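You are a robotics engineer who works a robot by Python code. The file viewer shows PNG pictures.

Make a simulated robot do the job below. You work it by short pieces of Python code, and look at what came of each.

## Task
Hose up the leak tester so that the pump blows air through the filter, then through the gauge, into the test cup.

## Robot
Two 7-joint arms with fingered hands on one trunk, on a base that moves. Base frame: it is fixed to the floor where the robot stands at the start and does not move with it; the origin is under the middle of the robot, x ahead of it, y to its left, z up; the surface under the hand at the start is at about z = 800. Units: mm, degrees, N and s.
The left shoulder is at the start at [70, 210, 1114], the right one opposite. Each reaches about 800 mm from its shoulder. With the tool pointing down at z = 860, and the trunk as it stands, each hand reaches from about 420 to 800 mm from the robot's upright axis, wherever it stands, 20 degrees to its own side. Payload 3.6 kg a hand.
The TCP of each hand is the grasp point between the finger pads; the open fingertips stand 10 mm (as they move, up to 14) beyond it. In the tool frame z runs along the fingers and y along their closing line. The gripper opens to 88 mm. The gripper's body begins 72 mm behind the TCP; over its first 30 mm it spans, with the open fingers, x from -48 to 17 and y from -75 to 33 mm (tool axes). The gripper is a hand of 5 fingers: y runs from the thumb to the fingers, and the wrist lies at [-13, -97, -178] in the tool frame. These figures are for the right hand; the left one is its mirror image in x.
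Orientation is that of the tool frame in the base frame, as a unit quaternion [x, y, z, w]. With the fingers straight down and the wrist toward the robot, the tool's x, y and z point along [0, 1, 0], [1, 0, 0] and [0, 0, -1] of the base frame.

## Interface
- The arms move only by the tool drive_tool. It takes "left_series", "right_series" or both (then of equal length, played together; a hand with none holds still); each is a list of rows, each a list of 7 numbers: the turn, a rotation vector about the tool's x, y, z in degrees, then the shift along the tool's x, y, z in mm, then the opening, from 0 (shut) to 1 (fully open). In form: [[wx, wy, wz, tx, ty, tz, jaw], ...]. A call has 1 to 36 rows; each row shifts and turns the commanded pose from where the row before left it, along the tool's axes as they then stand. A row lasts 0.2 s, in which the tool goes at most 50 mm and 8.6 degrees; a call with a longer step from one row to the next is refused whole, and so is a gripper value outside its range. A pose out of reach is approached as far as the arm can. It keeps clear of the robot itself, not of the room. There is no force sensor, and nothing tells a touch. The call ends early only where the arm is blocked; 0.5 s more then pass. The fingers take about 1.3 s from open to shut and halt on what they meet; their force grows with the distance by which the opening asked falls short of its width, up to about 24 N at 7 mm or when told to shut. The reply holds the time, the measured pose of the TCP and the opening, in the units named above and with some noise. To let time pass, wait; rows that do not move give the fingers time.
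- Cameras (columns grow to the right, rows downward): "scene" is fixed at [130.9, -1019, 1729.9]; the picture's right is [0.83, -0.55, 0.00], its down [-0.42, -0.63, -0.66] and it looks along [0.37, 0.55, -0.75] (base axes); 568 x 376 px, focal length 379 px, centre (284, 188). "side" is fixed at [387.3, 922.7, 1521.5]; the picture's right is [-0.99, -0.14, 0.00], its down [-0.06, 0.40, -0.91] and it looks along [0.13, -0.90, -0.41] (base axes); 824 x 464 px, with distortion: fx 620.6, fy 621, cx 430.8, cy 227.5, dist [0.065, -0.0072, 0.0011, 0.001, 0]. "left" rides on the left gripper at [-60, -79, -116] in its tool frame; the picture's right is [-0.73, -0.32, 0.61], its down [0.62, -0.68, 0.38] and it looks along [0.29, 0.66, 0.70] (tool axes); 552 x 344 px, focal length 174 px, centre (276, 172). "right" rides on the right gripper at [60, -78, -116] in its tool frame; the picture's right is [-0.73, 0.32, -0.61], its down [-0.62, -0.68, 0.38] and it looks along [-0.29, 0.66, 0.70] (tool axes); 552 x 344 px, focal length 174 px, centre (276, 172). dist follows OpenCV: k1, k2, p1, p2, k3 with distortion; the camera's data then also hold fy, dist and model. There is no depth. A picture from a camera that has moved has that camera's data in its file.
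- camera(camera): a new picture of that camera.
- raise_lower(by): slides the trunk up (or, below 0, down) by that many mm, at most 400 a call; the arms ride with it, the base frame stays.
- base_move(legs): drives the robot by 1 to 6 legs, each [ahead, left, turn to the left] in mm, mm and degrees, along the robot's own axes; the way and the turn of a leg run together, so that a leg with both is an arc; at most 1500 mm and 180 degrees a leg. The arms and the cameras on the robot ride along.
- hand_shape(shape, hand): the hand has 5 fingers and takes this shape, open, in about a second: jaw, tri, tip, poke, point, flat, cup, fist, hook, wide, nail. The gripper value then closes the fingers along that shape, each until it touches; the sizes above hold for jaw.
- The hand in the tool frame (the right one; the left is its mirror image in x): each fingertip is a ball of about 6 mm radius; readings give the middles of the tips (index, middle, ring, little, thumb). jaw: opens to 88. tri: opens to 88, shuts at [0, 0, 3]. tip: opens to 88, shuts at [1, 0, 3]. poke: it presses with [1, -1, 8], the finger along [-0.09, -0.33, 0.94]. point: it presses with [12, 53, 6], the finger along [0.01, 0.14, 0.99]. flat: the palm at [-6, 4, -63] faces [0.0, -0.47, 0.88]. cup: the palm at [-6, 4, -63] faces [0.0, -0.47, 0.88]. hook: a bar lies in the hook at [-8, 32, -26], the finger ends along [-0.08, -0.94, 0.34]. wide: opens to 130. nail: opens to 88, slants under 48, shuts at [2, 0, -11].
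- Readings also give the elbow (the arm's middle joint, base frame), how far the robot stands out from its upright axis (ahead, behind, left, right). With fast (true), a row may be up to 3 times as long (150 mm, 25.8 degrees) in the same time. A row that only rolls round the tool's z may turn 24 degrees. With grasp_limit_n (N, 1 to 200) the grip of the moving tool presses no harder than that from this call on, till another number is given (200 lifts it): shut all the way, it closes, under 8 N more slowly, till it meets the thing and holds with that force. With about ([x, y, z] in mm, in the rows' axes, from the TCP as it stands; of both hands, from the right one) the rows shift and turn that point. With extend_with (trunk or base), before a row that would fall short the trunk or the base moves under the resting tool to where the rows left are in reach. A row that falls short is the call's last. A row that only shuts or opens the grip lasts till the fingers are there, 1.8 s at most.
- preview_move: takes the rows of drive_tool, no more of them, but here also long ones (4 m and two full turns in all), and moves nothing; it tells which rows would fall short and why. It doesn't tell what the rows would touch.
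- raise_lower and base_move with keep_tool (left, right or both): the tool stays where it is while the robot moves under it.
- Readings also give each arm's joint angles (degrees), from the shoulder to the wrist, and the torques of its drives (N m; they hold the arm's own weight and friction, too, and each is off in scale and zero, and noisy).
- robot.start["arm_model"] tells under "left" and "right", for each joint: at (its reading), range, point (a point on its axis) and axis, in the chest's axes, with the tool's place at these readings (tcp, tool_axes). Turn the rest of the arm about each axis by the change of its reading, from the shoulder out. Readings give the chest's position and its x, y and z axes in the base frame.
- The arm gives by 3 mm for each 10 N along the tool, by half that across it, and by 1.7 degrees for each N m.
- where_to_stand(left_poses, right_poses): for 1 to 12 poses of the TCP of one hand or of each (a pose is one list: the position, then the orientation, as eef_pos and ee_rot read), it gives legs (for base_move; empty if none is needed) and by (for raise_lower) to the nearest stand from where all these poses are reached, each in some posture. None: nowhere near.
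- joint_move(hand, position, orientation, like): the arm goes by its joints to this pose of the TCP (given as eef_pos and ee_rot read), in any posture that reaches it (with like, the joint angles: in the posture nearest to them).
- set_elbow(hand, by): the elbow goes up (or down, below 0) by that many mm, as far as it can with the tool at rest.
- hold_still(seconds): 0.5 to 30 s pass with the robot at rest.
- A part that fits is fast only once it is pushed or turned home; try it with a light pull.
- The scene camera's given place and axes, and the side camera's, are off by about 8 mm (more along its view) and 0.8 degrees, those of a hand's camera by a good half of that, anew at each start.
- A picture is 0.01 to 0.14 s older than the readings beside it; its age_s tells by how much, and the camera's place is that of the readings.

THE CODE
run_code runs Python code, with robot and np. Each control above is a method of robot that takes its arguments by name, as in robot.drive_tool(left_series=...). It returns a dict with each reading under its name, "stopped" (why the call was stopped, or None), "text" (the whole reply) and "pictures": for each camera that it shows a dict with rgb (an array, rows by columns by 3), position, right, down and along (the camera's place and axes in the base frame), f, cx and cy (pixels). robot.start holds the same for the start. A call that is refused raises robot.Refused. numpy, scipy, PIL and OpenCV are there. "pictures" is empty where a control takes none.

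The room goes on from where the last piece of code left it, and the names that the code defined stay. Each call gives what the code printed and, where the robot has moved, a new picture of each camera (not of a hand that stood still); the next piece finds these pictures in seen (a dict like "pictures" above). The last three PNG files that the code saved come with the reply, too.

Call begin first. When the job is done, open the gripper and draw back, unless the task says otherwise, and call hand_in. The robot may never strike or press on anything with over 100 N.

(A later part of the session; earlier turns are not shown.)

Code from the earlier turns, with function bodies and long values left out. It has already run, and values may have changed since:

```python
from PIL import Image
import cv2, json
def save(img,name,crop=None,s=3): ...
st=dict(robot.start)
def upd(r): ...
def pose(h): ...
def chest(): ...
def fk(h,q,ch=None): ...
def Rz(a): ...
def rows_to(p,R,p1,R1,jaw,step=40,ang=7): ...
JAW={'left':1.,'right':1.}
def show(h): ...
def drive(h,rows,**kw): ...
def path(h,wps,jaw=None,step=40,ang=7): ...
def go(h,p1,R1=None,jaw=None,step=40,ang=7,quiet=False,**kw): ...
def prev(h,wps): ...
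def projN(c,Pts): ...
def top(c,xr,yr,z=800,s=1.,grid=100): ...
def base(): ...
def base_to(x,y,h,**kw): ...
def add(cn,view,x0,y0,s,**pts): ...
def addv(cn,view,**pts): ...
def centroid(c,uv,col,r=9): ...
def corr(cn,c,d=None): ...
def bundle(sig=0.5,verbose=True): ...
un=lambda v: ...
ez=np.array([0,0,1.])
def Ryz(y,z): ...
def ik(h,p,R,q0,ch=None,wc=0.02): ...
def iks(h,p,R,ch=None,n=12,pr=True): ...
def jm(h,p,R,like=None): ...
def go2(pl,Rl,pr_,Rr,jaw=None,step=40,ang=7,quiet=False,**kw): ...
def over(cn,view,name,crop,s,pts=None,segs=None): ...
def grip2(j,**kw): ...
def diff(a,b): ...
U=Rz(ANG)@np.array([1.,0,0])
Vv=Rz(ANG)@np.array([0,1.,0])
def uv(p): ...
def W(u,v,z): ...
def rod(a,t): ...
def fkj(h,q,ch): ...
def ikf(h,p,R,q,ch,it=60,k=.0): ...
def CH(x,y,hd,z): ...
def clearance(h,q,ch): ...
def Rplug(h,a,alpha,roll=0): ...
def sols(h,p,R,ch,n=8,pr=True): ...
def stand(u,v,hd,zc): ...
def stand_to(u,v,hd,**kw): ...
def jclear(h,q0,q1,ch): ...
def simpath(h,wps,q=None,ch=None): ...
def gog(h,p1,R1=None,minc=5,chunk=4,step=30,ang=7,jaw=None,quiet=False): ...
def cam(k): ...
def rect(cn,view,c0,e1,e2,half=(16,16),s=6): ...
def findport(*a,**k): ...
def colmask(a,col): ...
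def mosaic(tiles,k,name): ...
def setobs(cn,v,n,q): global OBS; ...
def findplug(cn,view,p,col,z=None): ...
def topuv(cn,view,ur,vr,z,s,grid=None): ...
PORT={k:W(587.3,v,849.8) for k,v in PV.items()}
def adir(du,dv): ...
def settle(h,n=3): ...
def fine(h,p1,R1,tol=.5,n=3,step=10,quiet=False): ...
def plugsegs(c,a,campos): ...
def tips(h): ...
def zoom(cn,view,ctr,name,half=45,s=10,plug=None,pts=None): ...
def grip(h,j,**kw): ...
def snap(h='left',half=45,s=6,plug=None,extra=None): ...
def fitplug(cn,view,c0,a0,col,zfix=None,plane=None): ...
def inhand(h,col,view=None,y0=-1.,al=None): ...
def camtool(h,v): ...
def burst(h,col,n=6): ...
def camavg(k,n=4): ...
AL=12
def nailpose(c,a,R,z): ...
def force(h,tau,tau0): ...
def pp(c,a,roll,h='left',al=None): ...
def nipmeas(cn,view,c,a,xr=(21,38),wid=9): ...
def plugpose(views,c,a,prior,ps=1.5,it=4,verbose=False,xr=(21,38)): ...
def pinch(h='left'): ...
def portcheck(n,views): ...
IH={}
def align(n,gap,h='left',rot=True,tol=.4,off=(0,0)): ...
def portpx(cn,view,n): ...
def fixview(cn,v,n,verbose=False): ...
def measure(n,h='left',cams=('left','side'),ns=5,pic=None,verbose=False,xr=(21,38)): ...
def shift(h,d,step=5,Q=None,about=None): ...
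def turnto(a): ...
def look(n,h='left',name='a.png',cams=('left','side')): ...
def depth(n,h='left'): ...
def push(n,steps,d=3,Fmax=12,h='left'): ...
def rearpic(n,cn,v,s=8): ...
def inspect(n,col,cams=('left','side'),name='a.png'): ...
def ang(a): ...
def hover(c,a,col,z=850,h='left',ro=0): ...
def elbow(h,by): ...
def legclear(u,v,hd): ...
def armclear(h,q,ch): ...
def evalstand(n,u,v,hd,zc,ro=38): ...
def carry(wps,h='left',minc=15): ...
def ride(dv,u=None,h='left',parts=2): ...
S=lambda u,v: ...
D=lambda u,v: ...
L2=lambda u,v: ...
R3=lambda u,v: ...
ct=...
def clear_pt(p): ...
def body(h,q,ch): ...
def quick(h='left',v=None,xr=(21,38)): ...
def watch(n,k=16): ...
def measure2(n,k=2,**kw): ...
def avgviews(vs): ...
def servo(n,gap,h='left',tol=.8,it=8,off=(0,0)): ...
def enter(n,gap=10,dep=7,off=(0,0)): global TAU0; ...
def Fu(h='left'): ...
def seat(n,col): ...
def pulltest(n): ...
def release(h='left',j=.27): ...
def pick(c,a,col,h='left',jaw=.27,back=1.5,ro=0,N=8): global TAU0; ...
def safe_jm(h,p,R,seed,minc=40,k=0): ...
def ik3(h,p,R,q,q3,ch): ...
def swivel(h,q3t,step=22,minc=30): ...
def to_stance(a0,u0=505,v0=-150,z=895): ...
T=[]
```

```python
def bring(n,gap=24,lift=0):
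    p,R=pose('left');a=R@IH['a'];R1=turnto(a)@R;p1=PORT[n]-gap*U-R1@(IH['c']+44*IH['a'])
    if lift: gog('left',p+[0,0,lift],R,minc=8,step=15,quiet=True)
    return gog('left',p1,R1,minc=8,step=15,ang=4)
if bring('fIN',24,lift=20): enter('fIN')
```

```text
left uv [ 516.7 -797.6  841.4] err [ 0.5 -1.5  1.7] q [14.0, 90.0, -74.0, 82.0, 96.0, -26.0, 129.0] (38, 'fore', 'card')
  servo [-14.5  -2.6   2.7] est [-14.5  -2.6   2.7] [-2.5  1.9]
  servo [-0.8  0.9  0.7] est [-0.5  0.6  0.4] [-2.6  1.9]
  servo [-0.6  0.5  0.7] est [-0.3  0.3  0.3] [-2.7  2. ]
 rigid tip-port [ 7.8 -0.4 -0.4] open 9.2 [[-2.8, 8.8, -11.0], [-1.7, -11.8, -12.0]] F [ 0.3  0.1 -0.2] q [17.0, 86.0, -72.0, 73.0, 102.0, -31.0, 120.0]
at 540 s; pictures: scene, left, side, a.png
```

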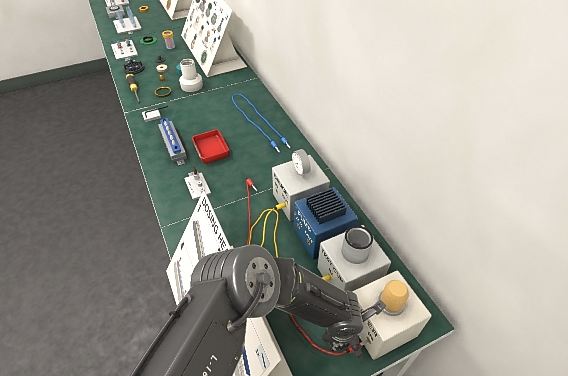

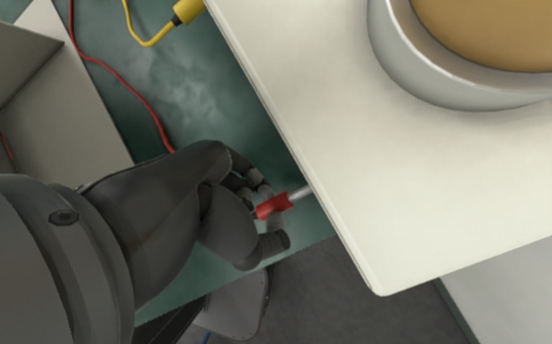

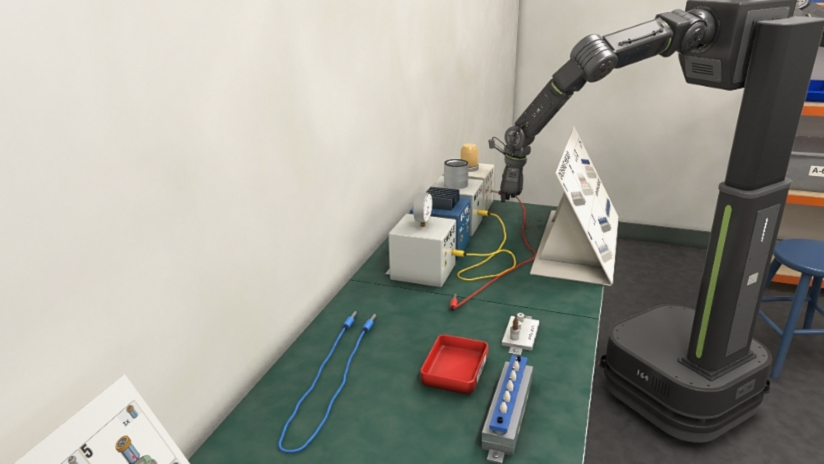

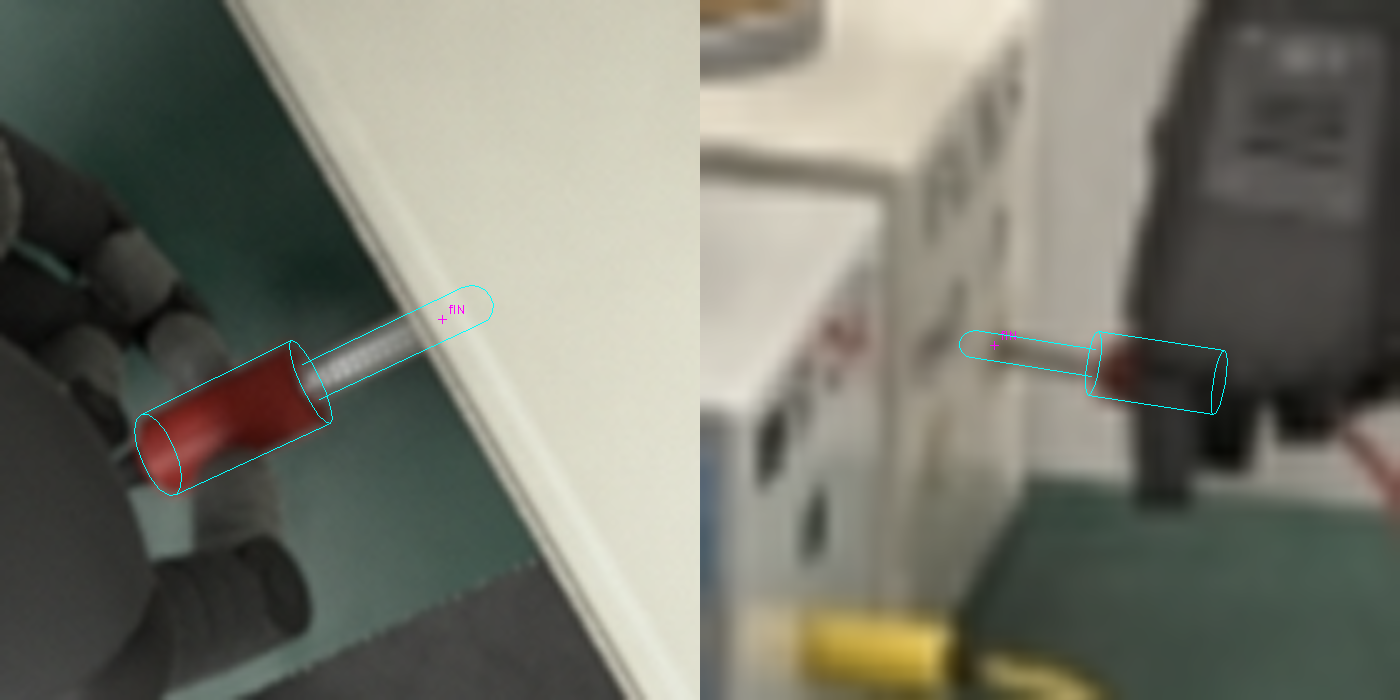

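```python
seat('fIN','r')
```

```text
[11.  -1.4 -0.5] F [-0.1  0.1  0.6] open 9.6 [[-2.8, 8.8, -11.0], [-1.7, -11.8, -12.0]]
   [11.2 -0.6 -0.5] F [3.3 0.5 1.5] open 9.6 [[-2.8, 8.8, -11.0], [-1.7, -11.8, -12.0]]
   [12.6 -1.  -0.3] F [5.3 1.4 2.1] open 7.8 [[-3.0, 9.3, -11.2], [-0.6, -11.0, -11.1]]
   [13.9 -1.4 -0.8] F [7.6 1.4 2.6] open 7.8 [[-3.8, 8.6, -9.4], [0.1, -10.8, -12.3]]
   [20.3 -1.9 -0.1] F [6.  2.4 1.2] open 8.4 [[-3.1, 8.5, -10.7], [-0.2, -11.0, -11.7]]
   [21.1 -2.6  0.4] F [7.2 2.5 1.5] open 8.4 [[-3.1, 8.5, -10.7], [0.1, -10.5, -11.9]]
   [22.8 -1.7  0.9] F [8.  2.9 1.3] open 8.4 [[-3.1, 8.5, -10.7], [-0.5, -11.2, -11.7]]
   [25.5 -1.2  0. ] F [10.3  3.7  0.2] open 8.5 [[-3.1, 8.5, -10.7], [-0.5, -11.2, -12.9]]
   [28.3 -1.9  0.3] F [8.9 2.6 1.8] open 7.7 [[-3.1, 8.5, -10.7], [1.6, -11.0, -13.2]]
   [28.6 -1.8  0.4] F [10.6  3.7  1.7] open 7.7 [[-3.1, 8.5, -10.7], [1.6, -11.0, -13.2]]
   [30.4 -2.3  0.4] F [9.9 3.  2. ] open 7.7 [[-3.1, 8.5, -10.7], [1.6, -11.0, -13.2]]
   [34.4 -1.3  1.9] F [8.8 2.2 2.1] open 7.7 [[-3.1, 8.5, -10.7], [1.6, -11.0, -13.2]]
   [36.8 -1.5  0.8] F [8.4 2.  2.4] open 7.7 [[-3.1, 8.5, -10.7], [1.6, -11.0, -13.2]]
   [38.2 -2.2  1.2] F [8.4 1.8 2.5] open 7.7 [[-3.1, 8.5, -10.7], [1.6, -11.0, -13.2]]
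clear (-7, 'cam', 'tops')
at 557 s; pictures: scene, right, left, side, b.png
```

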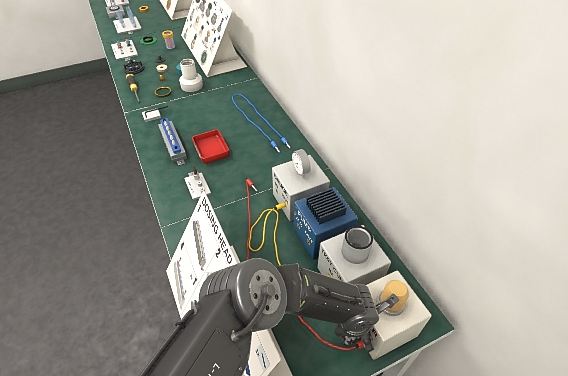

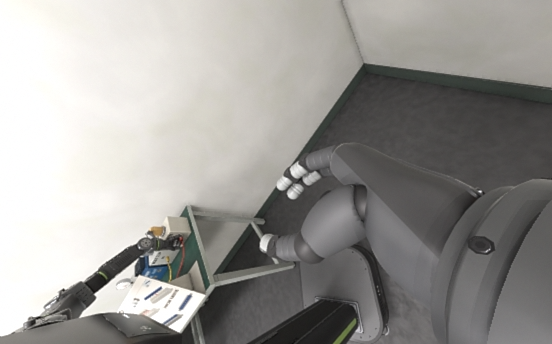

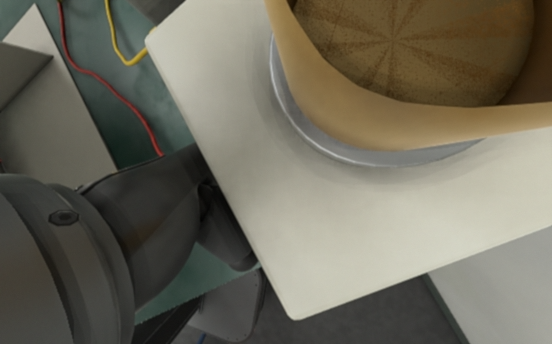

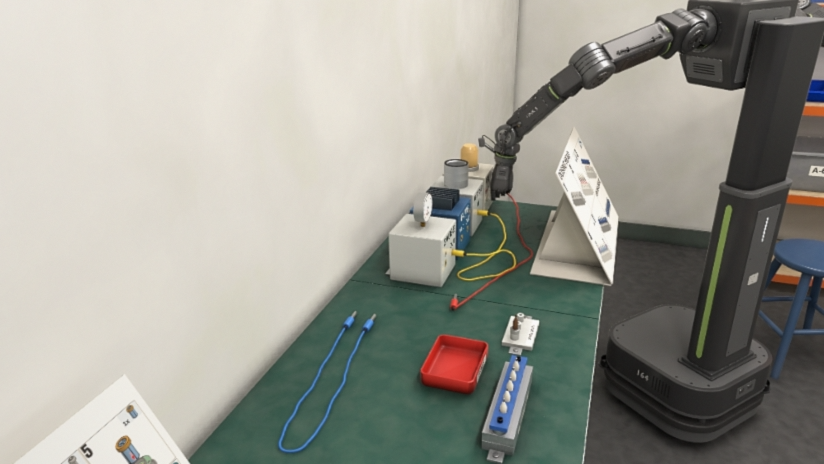

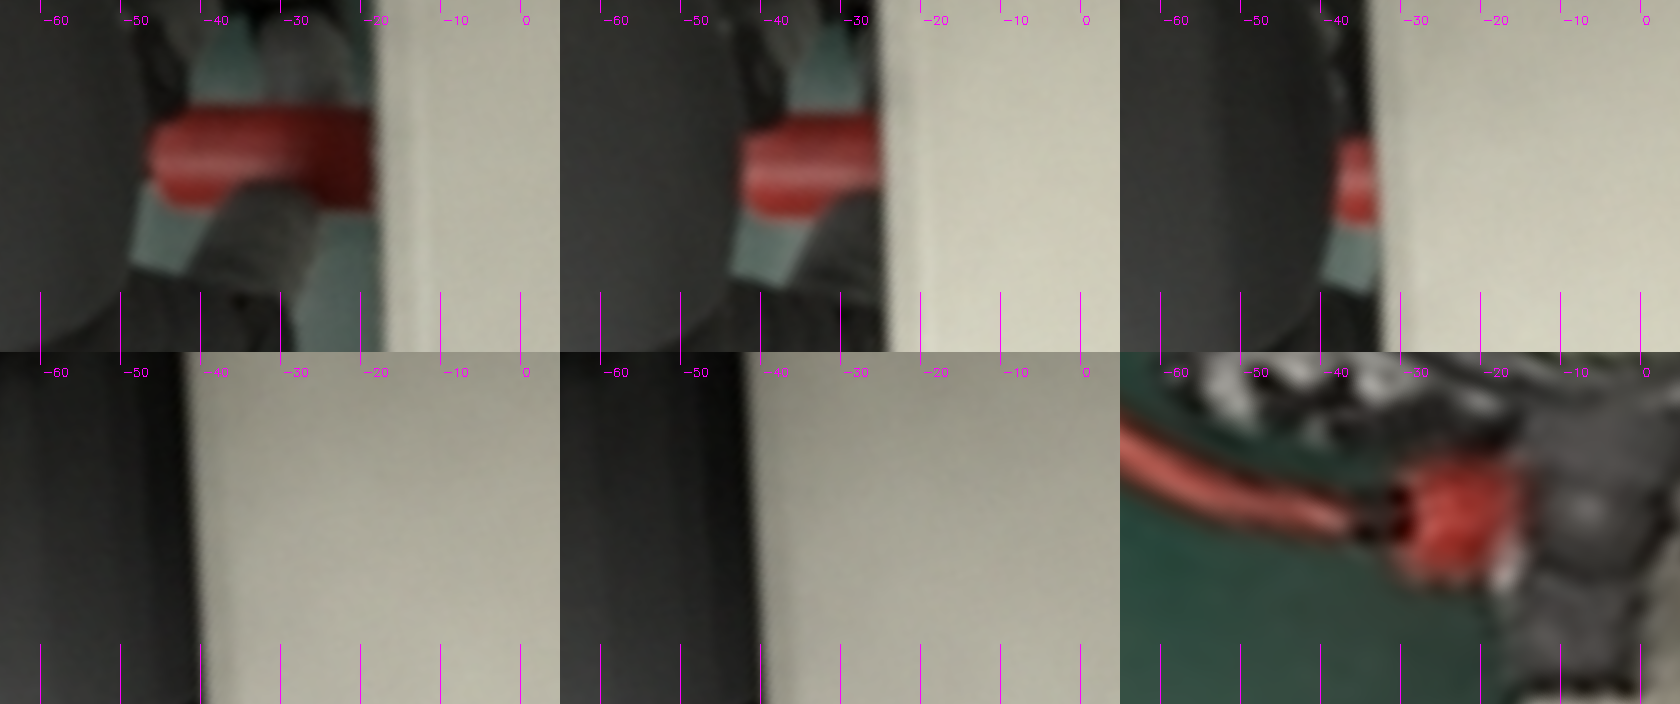

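```python
T=[]
for i in range(3):
    push('fIN',1,d=1.3,Fmax=99);print(st['left_joint torques']);T.append(rearpic('fIN','scene',camavg('scene')))
    if Fu()>11: break
vs=camavg('side');p,R=pose('left');zoom('side',vs,p+R@np.array([-60,-80,-116]),'b.png',30,12,None,{'lens':p+R@ct});
mosaic(T,3,'a.png')
```

```text
[38.3 -2.2  1.2] F [9.  2.2 2.8] open 7.7 [[-3.1, 8.5, -10.7], [1.6, -11.0, -13.2]]
[6.16, 14.6, 8.39, -6.43, -0.43, 1.83, 0.19]
   [38.  -1.5  2.3] F [10.4  2.4  3.2] open 7.7 [[-3.1, 8.5, -10.7], [1.6, -11.0, -13.2]]
[7.08, 15.04, 9.19, -6.76, -0.5, 2.1, 0.25]
   [39.2 -2.   0.5] F [11.9  3.3  0.8] open 7.7 [[-3.1, 8.5, -10.7], [2.5, -11.1, -12.7]]
[6.65, 14.59, 8.81, -7.81, -0.57, 2.24, 0.28]
at 560 s; pictures: scene, side, b.png, a.png
```

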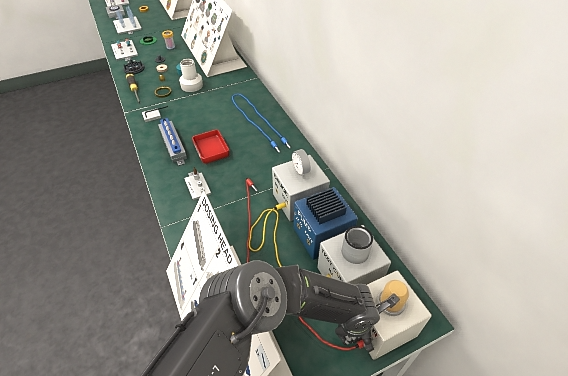

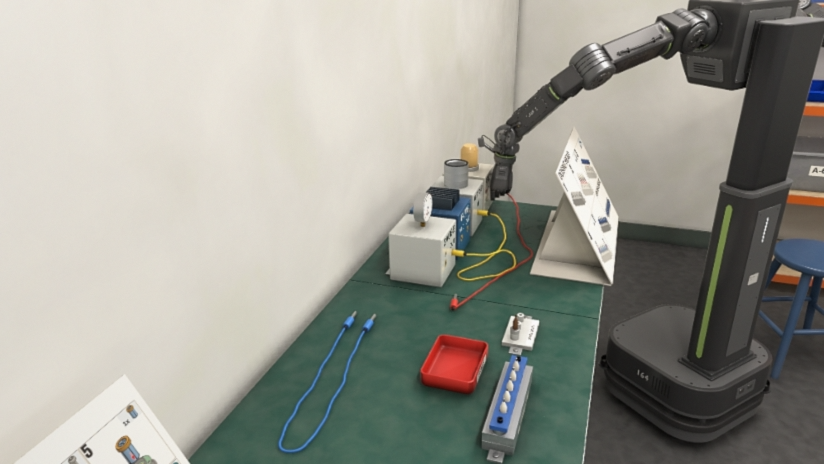

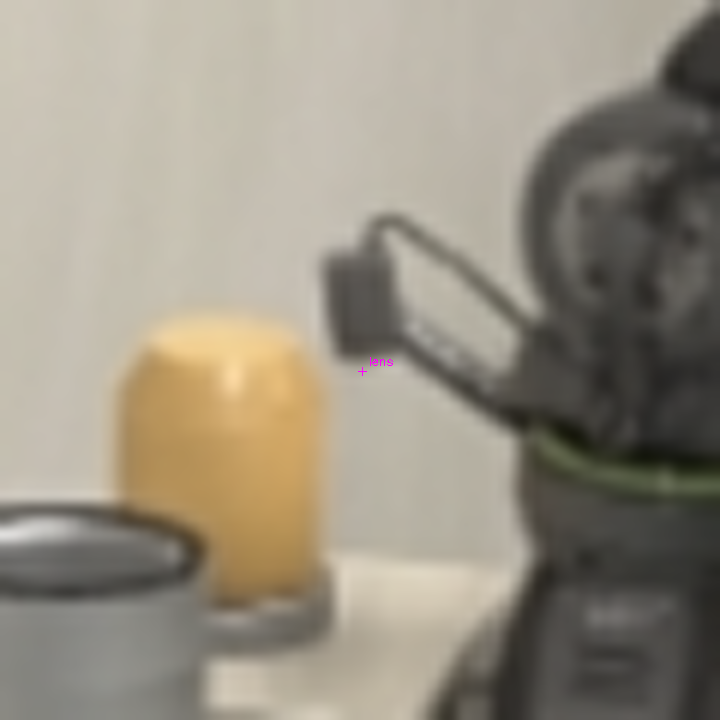

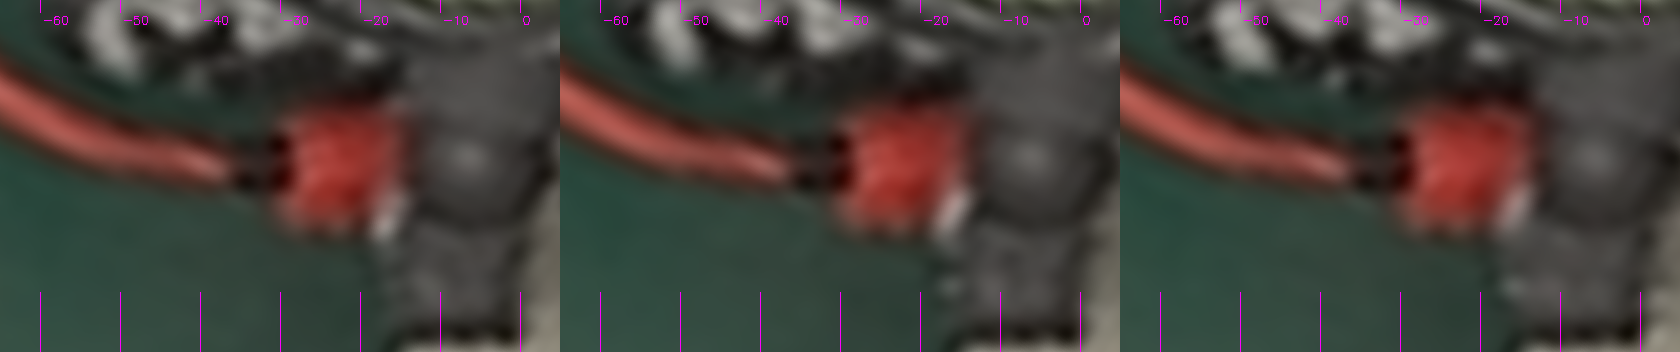

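```python
pulltest('fIN');release()
def inspect(n,col,name='a.png'):
    v=cam('left');T=[rearpic(n,'left',v,10)]
    v=camavg('side');T.append(rearpic(n,'side',v,10));T.append(rearpic(n,'scene',camavg('scene'),10));mosaic(T,2,name)
inspect('fIN','r')
```

```text
[38.5 -2.1  0.3] F [8.2 3.3 0.1] open 7.6 [[-3.1, 8.5, -10.7], [1.5, -10.3, -12.9]]
   [38.1 -1.6  0.1] F [5.1 2.4 0.3] open 7.6 [[-3.1, 8.5, -10.7], [1.7, -10.7, -13.3]]
   [37.9 -0.8  0.1] F [ 2.2  1.8 -1.9] open 7.2 [[-3.1, 8.5, -10.7], [0.7, -11.8, -12.6]]
   [36.3 -0.6  0.3] F [-1.4  0.9 -2.1] open 7.3 [[-3.1, 8.5, -10.7], [1.5, -11.6, -12.1]]
   [35.9 -0.5  0.3] F [-2.9  0.9 -2.7] open 7.2 [[-3.1, 8.5, -10.7], [1.5, -11.6, -12.1]]
[ 526.  -773.5  883.3] [ 13.  97. -72.  84. 107. -27. 119.] (57, 'cam', 'tops')
at 570 s; pictures: scene, right, left, side, a.png
```

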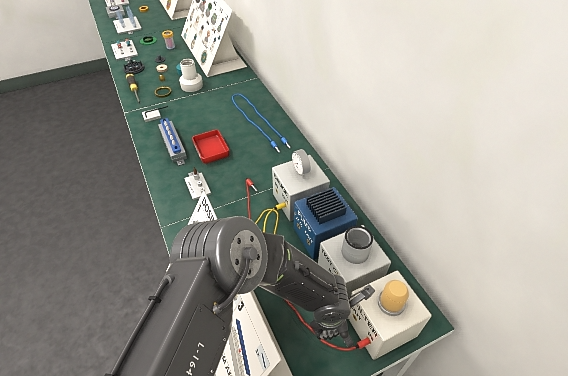

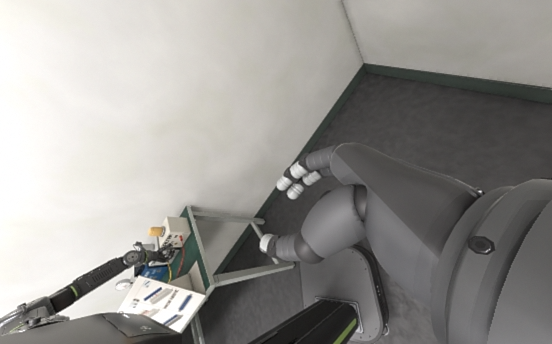

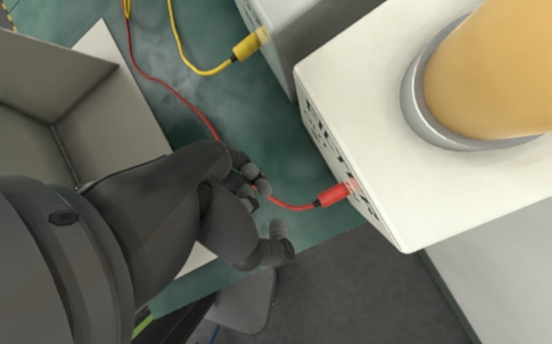

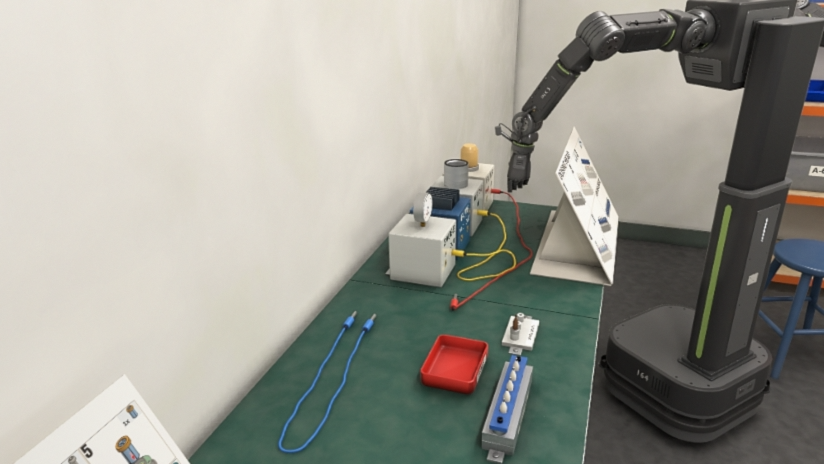

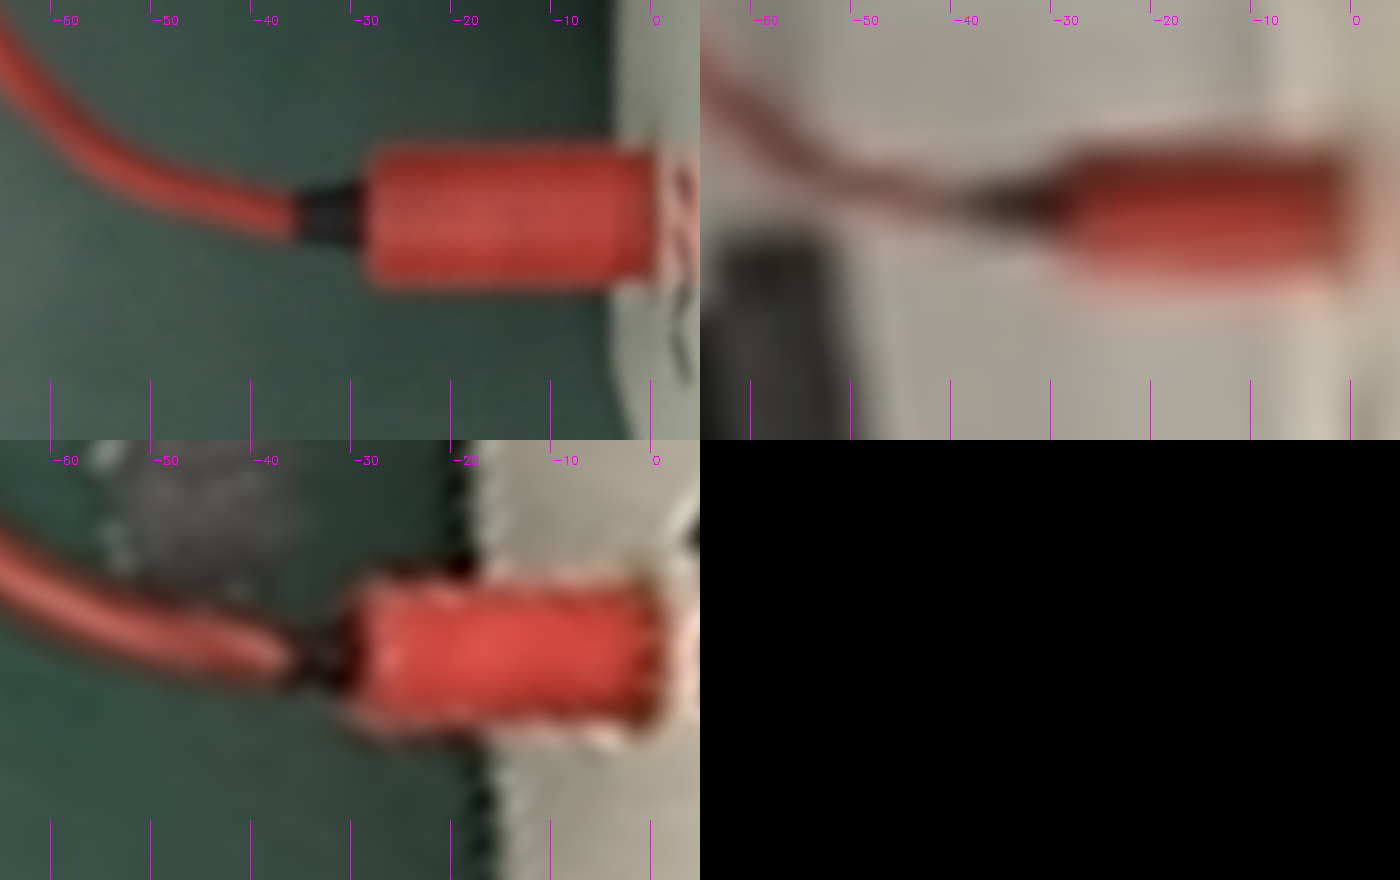

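```python
def go_back(vhand,stand_):
    b=uv([*base()[:2],0]);p,R=pose('left')
    if not gog('left',*pp(W(525,uv(p)[1],930),U,40),minc=15): return False
    if b[0]>-98 and b[1]<-650: stand_to(-104,b[1],-40,keep_tool='left')
    if not ride(vhand-uv(pose('left')[0])[1],-104,parts=1): return False
    if not gog('left',*pp(W(505,vhand,920),Rz(-70)@U,38),minc=20): return False
    stand_to(*stand_,keep_tool='left');print(np.round(st['left_joint angles']),uv(np.array(st['left_elbow'])),st['chest position']);return True
go_back(-170,(-50,-260,-20))
Image.fromarray(topuv('left',cam('left'),(380,640),(-330,-70),807,3,20)).save('a.png')
```

```text
left uv [ 524.  -782.6  922.3] err [-1.8 -2.   0.8] q [19.0, 103.0, -77.0, 90.0, 110.0, -24.0, 116.0] (78, 'wrist', 'card')
base [ -265.1 -1047.8   -48.4] None
stand [ -100.7 -1076.1     0. ] -39.6
ride clear (73, 'fore', 'card') leg 19
base [-173.7 -445.1  -48.6] None
[ 527.6 -173.7  922.2] 24.3
left uv [ 498.8 -172.5  911.9] err [-0.1  0.6  0.6] q [29.0, 93.0, -80.0, 70.0, 130.0, -42.0, 23.0] (118, 'knuckle', 'table')
base [ -95.1 -252.5  -28.9] None
stand [ -55.1 -264.1    0. ] -20.0
[ 48.  56. -68.  89.  72. -67.  77.] [ 312.7   84.6 1189.4] [-91.2, -251.3, 1309.1]
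at 588 s; pictures: scene, right, left, side, a.png
```

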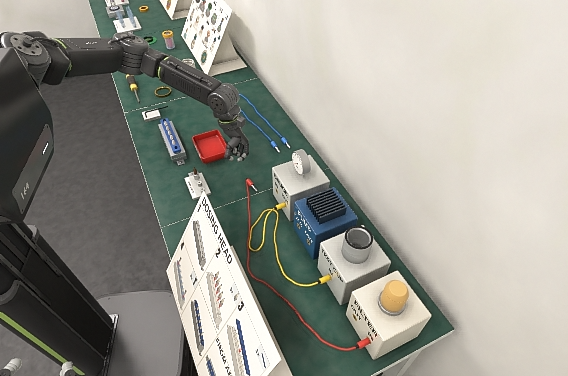

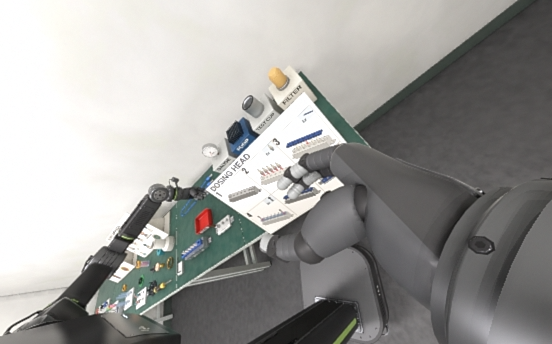

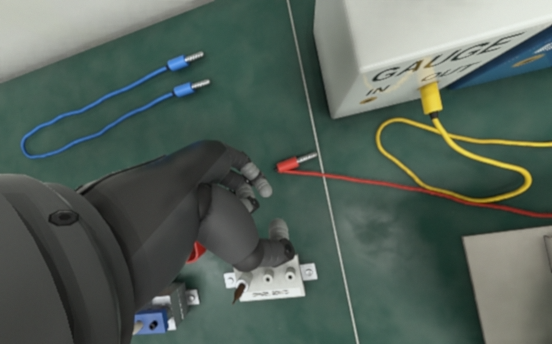

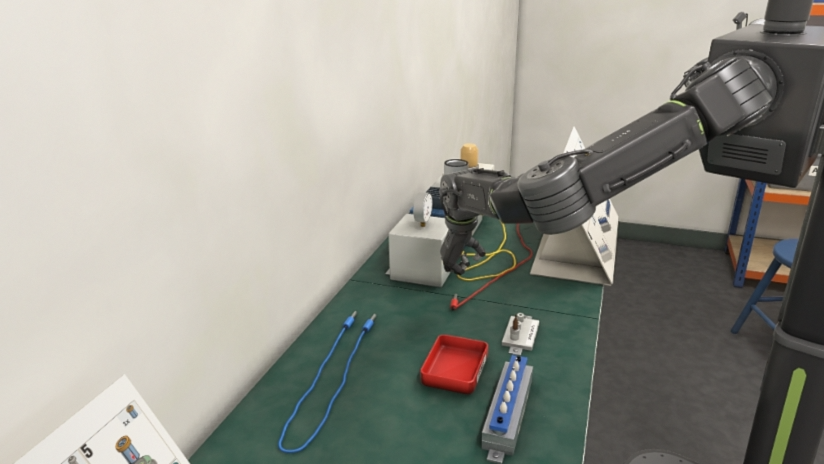

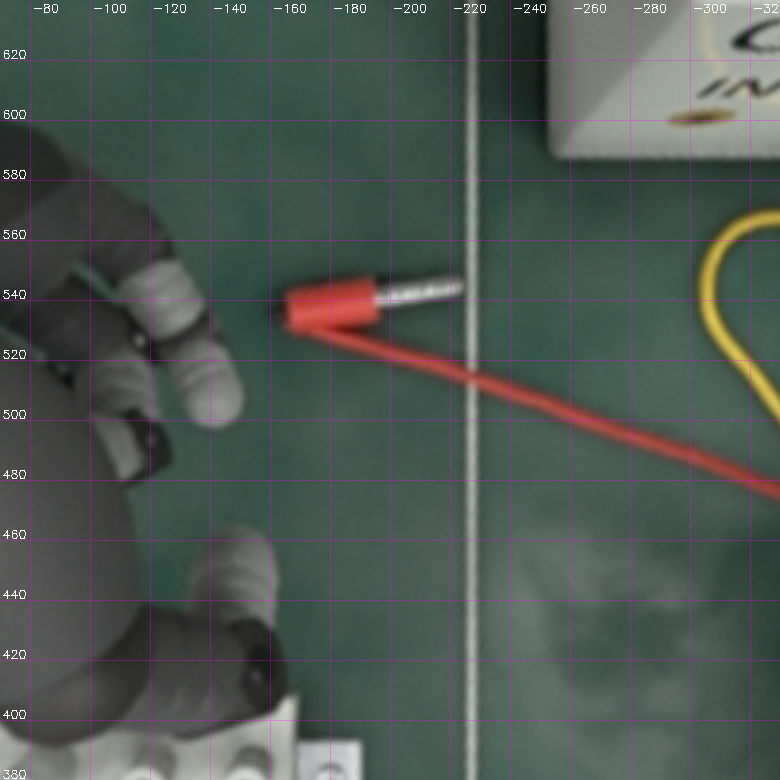

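```python
elbow('left',-40)
c2=W(538,-181,807.2);a2=Rz(-82)@U
ok=gog('left',*pp(W(530,-195,885),a2,20),minc=20)
r=hover(c2+20*a2,a2,'r',850) if False else None
ok=ok and gog('left',*pp(np.r_[(c2+34*a2)[:2],850],a2,0),minc=15)
upd(robot.hold_still(seconds=.5));v=cam('left');r=fitplug('left',v,c2,a2,'r',807.2);print(uv(r[0]),ang(r[1]),r[2])
zoom('left',v,r[0]+12*r[1],'a.png',60,7,r[:2],tips('left'));
```

```text
elbow [ 295.4   80.1 1155.9] [37.0, 52.0, -51.0, 89.0, 65.0, -75.0, 74.0] (120, 'knuckle', 'table')
left uv [ 524.5 -195.4  873.6] err [-1.9  0.9 -1. ] q [37.0, 48.0, -58.0, 88.0, 46.0, -62.0, 71.0] (82, 'palm', 'box')
left uv [ 543.1 -215.4  839. ] err [0.3 0.1 0.1] q [30.0, 43.0, -59.0, 88.0, 12.0, -54.0, 88.0] (65, 'palm', 'box')
[ 540.3 -172.   807.2] -88.5803945504184 7.5
at 593 s; pictures: scene, left, side, a.png
```

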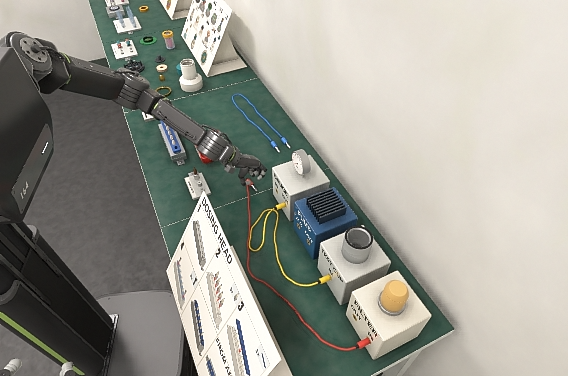

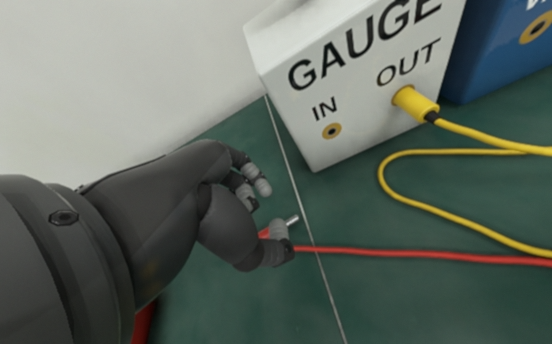

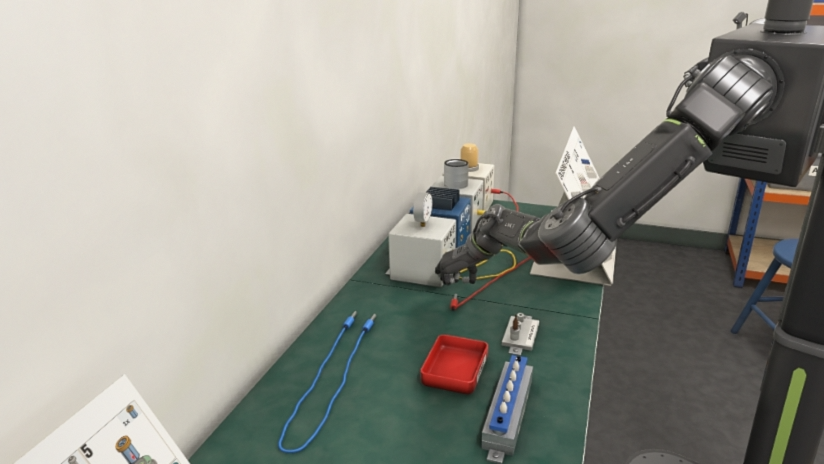

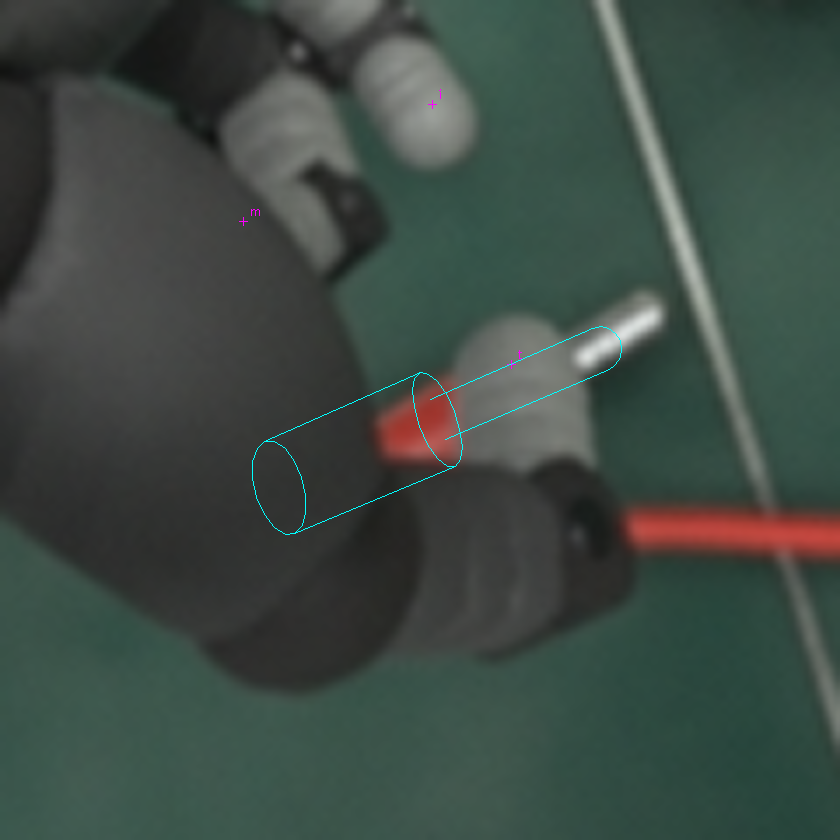

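```python
for an in(-55,-40,-25):
    a=Rz(an)@U;c=W(530,-165,807);Rg=Rplug('left',a,AL,0)
    for s_ in[(-55,-264,-20),(-60,-380,-30),(-70,-480,-30)]:
        ch=stand(*s_,1309);o=[]
        for q3 in(-20,-50,-80):
            q,e,m=ikf('left',nailpose(c,a,Rg,806),Rg,[20,55,q3,80,20,-45,110],ch)
            o.append((q.round().astype(int).tolist(),round(m),clearance('left',q,ch)[0]) if e<1 else None)
        print(an,s_,o)
```

```text
-55 (-55, -264, -20) [([18, 34, -43, 81, -2, -66, 103], 15, 19), ([25, 38, -56, 81, 3, -66, 111], 15, 19), ([34, 42, -71, 81, 9, -65, 120], 16, 19)]
-55 (-60, -380, -30) [([-5, 57, -29, 88, 6, -52, 112], 29, 19), ([6, 64, -49, 88, 8, -51, 124], 30, 19), ([20, 67, -69, 88, 9, -50, 133], 31, 19)]
-55 (-70, -480, -30) [([-14, 64, -24, 79, 12, -36, 111], 45, 19), ([0, 71, -47, 79, 10, -35, 126], 46, 19), ([15, 74, -69, 79, 8, -34, 137], 35, 19)]
-40 (-55, -264, -20) [([28, 34, -58, 77, 4, -76, 122], 5, 19), ([26, 33, -54, 77, 2, -76, 120], 5, 19), ([33, 36, -67, 77, 9, -75, 127], 6, 19)]
-40 (-60, -380, -30) [([-2, 52, -28, 87, 6, -65, 119], 16, 19), ([8, 59, -47, 87, 11, -63, 130], 18, 19), ([21, 64, -66, 87, 15, -62, 139], 19, 19)]
-40 (-70, -480, -30) [([-11, 60, -23, 80, 12, -50, 118], 31, 19), ([2, 68, -46, 80, 15, -48, 131], 33, 19), ([17, 72, -67, 80, 17, -46, 139], 33, 19)]
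-25 (-55, -264, -20) [([16, 11, -18, 72, -24, -81, 108], 0, 19), ([45, 34, -84, 71, 23, -81, 145], 0, 19), ([46, 34, -85, 71, 24, -81, 145], 0, 19)]
-25 (-60, -380, -30) [([-1, 42, -18, 84, 1, -76, 120], 5, 19), ([10, 54, -44, 84, 13, -74, 136], 7, 19), ([23, 59, -64, 84, 20, -72, 145], 9, 19)]
-25 (-70, -480, -30) [([-6, 56, -22, 79, 13, -62, 124], 19, 19), ([5, 64, -43, 79, 19, -60, 135], 21, 19), ([18, 68, -65, 79, 24, -57, 143], 24, 19)]
at 593 s; pictures: none, as the robot has not moved
```

```python
c2=W(538,-180.5,807.2);a2=Rz(-81.6)@U
gog('left',pose('left')[0]+[0,0,25],None,quiet=True)
upd(robot.hand_shape(shape='poke',hand='left'));print(st['left_fingertips'],st['left_opening']);JAW['left']=1.
PK=np.array([-1,-1,8.]);Rp=Rplug('left',a2,8,8)
P0=c2-8*a2
def arcpt(an,z): q=P0+42*(Rz(an)@U);q[2]=z;return q-Rp@(PK-[0,0,5])
a_s=-81.6-17
gog('left',arcpt(a_s,835),Rp);fine('left',arcpt(a_s,822),Rp,n=1)
print(st['left_fingertips'],uv(tips('left')['i']))
zoom('left',cam('left'),c2+25*a2,'a.png',60,7,(c2,a2),dict(tips('left'),foot=np.r_[tips('left')['i'][:2],803]));
```

```text
[[-1.7, 4.6, 3.4], [6.2, -2.7, -34.6], [20.8, -6.1, -41.8], [31.9, -7.6, -48.5], [-9.5, 1.5, -32.3]] 0.1
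left uv [ 534.2 -214.7  837.1] err [ 2.5 -2.2 -0.6] q [33.0, 42.0, -59.0, 86.0, 23.0, -59.0, 80.0] (62, 'palm', 'box')
left at [ 529.9 -210.3  824.8] err [-1.9  2.2  0.1] 0.28 it 1 q [32.0, 41.0, -59.0, 84.0, 23.0, -58.0, 80.0] (50, 'knuckle', 'table')
[[-2.5, 0.0, 2.0], [6.6, -3.1, -40.0], [21.1, -6.3, -46.3], [31.3, -6.3, -51.9], [-4.9, -3.1, -33.9]] [ 530.  -213.   823.2]
at 599 s; pictures: scene, left, side, a.png
```

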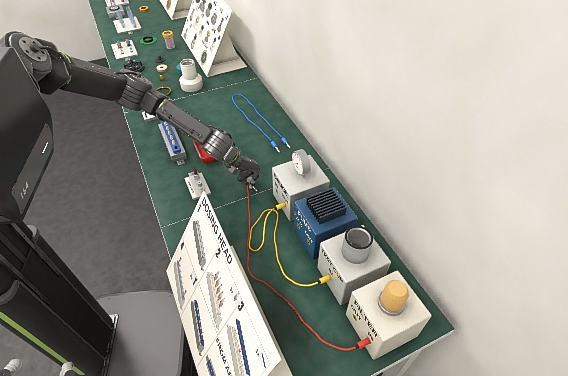

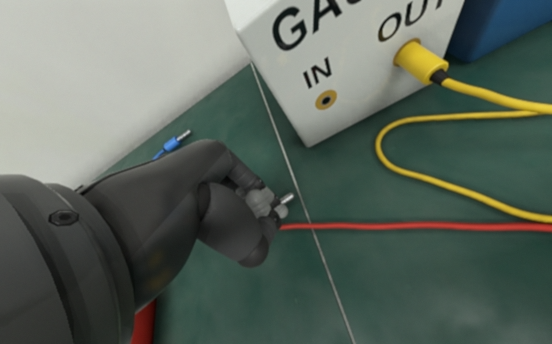

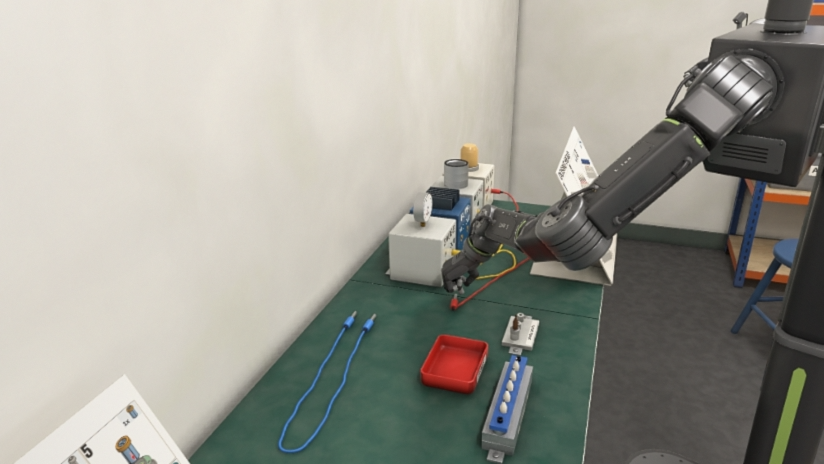

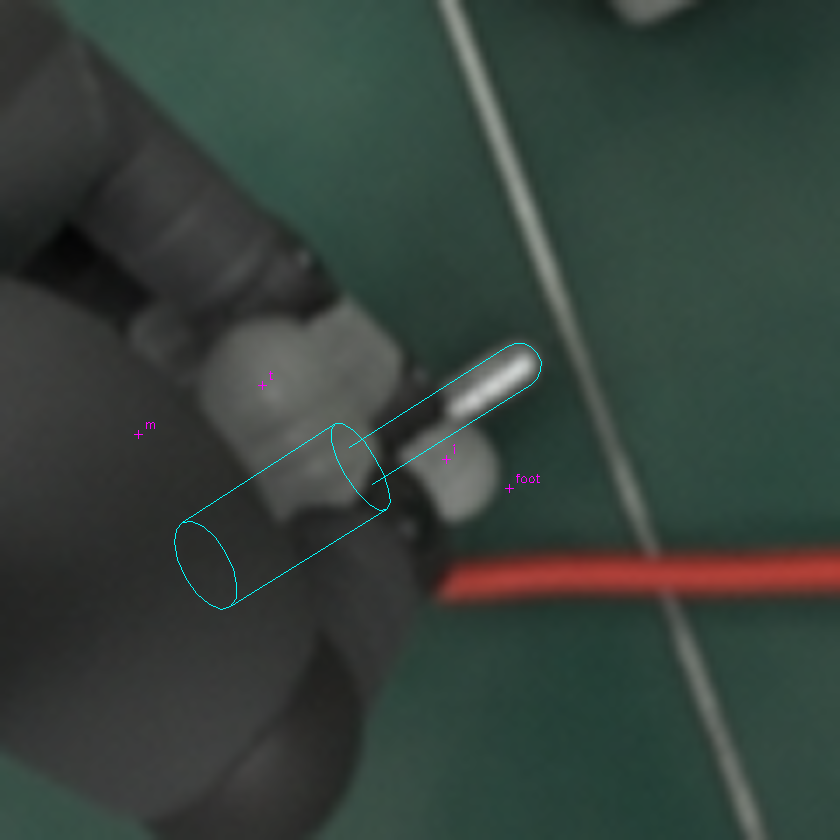

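```python
import inspect as _insp
names=[k for k,v in globals().items() if callable(v) and getattr(v,'__module__',None)==cam.__module__]
print(names)
print(P0,a_s,uv(P0) if len(P0)==3 else None)
```

```text
['save', 'ray', 'proj', 'onz', 'tri', 'S', 'R_', 'D', 'upd', 'pose', 'fk_chest', 'chest', 'fk', 'Rz', 'rows_to', 'show', 'drive', 'path', 'go', 'prev', 'projN', 'top', 'base', 'base_to', 'add', 'addv', 'centroid', 'corr', 'bundle', 'un', 'Ryz', 'ik', 'iks', 'jm', 'go2', 'over', 'grip2', 'diff', 'uv', 'W', 'rod', 'fkj', 'ikf', 'CH', 'clear_pt', 'body', 'clearance', 'Rplug', 'sols', 'stand', 'stand_to', 'jclear', 'safe_jm', 'simpath', 'gog', 'cam', 'rect', 'findport', '_fp', 'colmask', 'mosaic', 'setobs', 'findplug', 'topuv', 'adir', 'settle', 'fine', 'plugsegs', 'tips', 'zoom', 'grip', 'snap', 'fitplug', 'inhand', 'camtool', 'burst', 'camavg', 'nailpose', 'force', 'pp', 'nipmeas', 'plugpose', 'pinch', 'portcheck', 'measure', 'align', 'quick', 'portpx', 'fixview', 'shift', 'turnto', 'servo', 'look', 'depth', 'push', 'rearpic', 'release', 'inspect', 'ang', 'hover', 'pick', 'elbow', 'legclear', 'armclear', 'evalstand', 'carry', 'ride', 'L2', 'R3', 'watch', 'measure2', 'avgviews', 'enter', 'Fu', 'seat', 'pulltest', 'ik3', 'swivel', 'to_stance', 'bring', 'go_back', 'arcpt']
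[ 503.9 -253.1  807.2] -98.6 [ 536.8 -172.6  807.2]
at 599 s; pictures: none, as the robot has not moved
```

```python
import dis
print(uv(pose('left')[0]), uv(arcpt(a_s,808.5)), uv(arcpt(-45,808.5)))
v=cam('left'); s=cam('side')
print(type(v), type(s))
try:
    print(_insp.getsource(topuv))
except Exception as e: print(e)
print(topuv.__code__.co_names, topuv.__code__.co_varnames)
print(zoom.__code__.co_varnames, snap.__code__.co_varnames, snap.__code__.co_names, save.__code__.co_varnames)
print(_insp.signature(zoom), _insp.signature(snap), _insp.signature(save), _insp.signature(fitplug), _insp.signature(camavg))
```

```text
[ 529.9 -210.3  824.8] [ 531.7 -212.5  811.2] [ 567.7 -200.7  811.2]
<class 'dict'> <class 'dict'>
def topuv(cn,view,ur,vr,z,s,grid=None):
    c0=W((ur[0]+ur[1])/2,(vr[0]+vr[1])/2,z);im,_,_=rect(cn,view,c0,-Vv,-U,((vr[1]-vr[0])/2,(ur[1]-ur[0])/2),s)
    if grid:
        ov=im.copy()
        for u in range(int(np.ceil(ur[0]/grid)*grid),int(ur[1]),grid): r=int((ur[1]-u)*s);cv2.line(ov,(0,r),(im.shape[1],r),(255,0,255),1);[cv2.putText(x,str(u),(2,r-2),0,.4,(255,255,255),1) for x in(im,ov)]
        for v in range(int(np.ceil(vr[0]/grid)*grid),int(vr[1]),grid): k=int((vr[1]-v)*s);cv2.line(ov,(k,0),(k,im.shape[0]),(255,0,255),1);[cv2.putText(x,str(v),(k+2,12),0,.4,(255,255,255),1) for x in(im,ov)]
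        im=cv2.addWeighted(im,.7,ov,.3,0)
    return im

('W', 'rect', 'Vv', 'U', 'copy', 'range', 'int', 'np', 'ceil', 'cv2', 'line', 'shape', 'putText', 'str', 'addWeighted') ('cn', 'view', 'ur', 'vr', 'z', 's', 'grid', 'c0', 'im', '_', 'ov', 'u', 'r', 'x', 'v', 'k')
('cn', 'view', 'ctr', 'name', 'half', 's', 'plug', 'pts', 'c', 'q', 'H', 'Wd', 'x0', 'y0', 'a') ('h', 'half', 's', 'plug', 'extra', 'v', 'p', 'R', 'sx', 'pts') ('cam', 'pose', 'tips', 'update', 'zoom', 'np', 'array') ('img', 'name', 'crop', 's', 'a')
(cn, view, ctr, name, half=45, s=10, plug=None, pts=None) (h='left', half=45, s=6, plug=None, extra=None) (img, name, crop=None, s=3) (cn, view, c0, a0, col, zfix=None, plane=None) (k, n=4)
at 599 s; pictures: none, as the robot has not moved
```

```python
v=cam('left'); s=cam('side')
save(v['rgb'],'a.png',s=2); save(s['rgb'],'b.png',s=2)
```

```text
at 599 s; pictures: a.png, b.png
```

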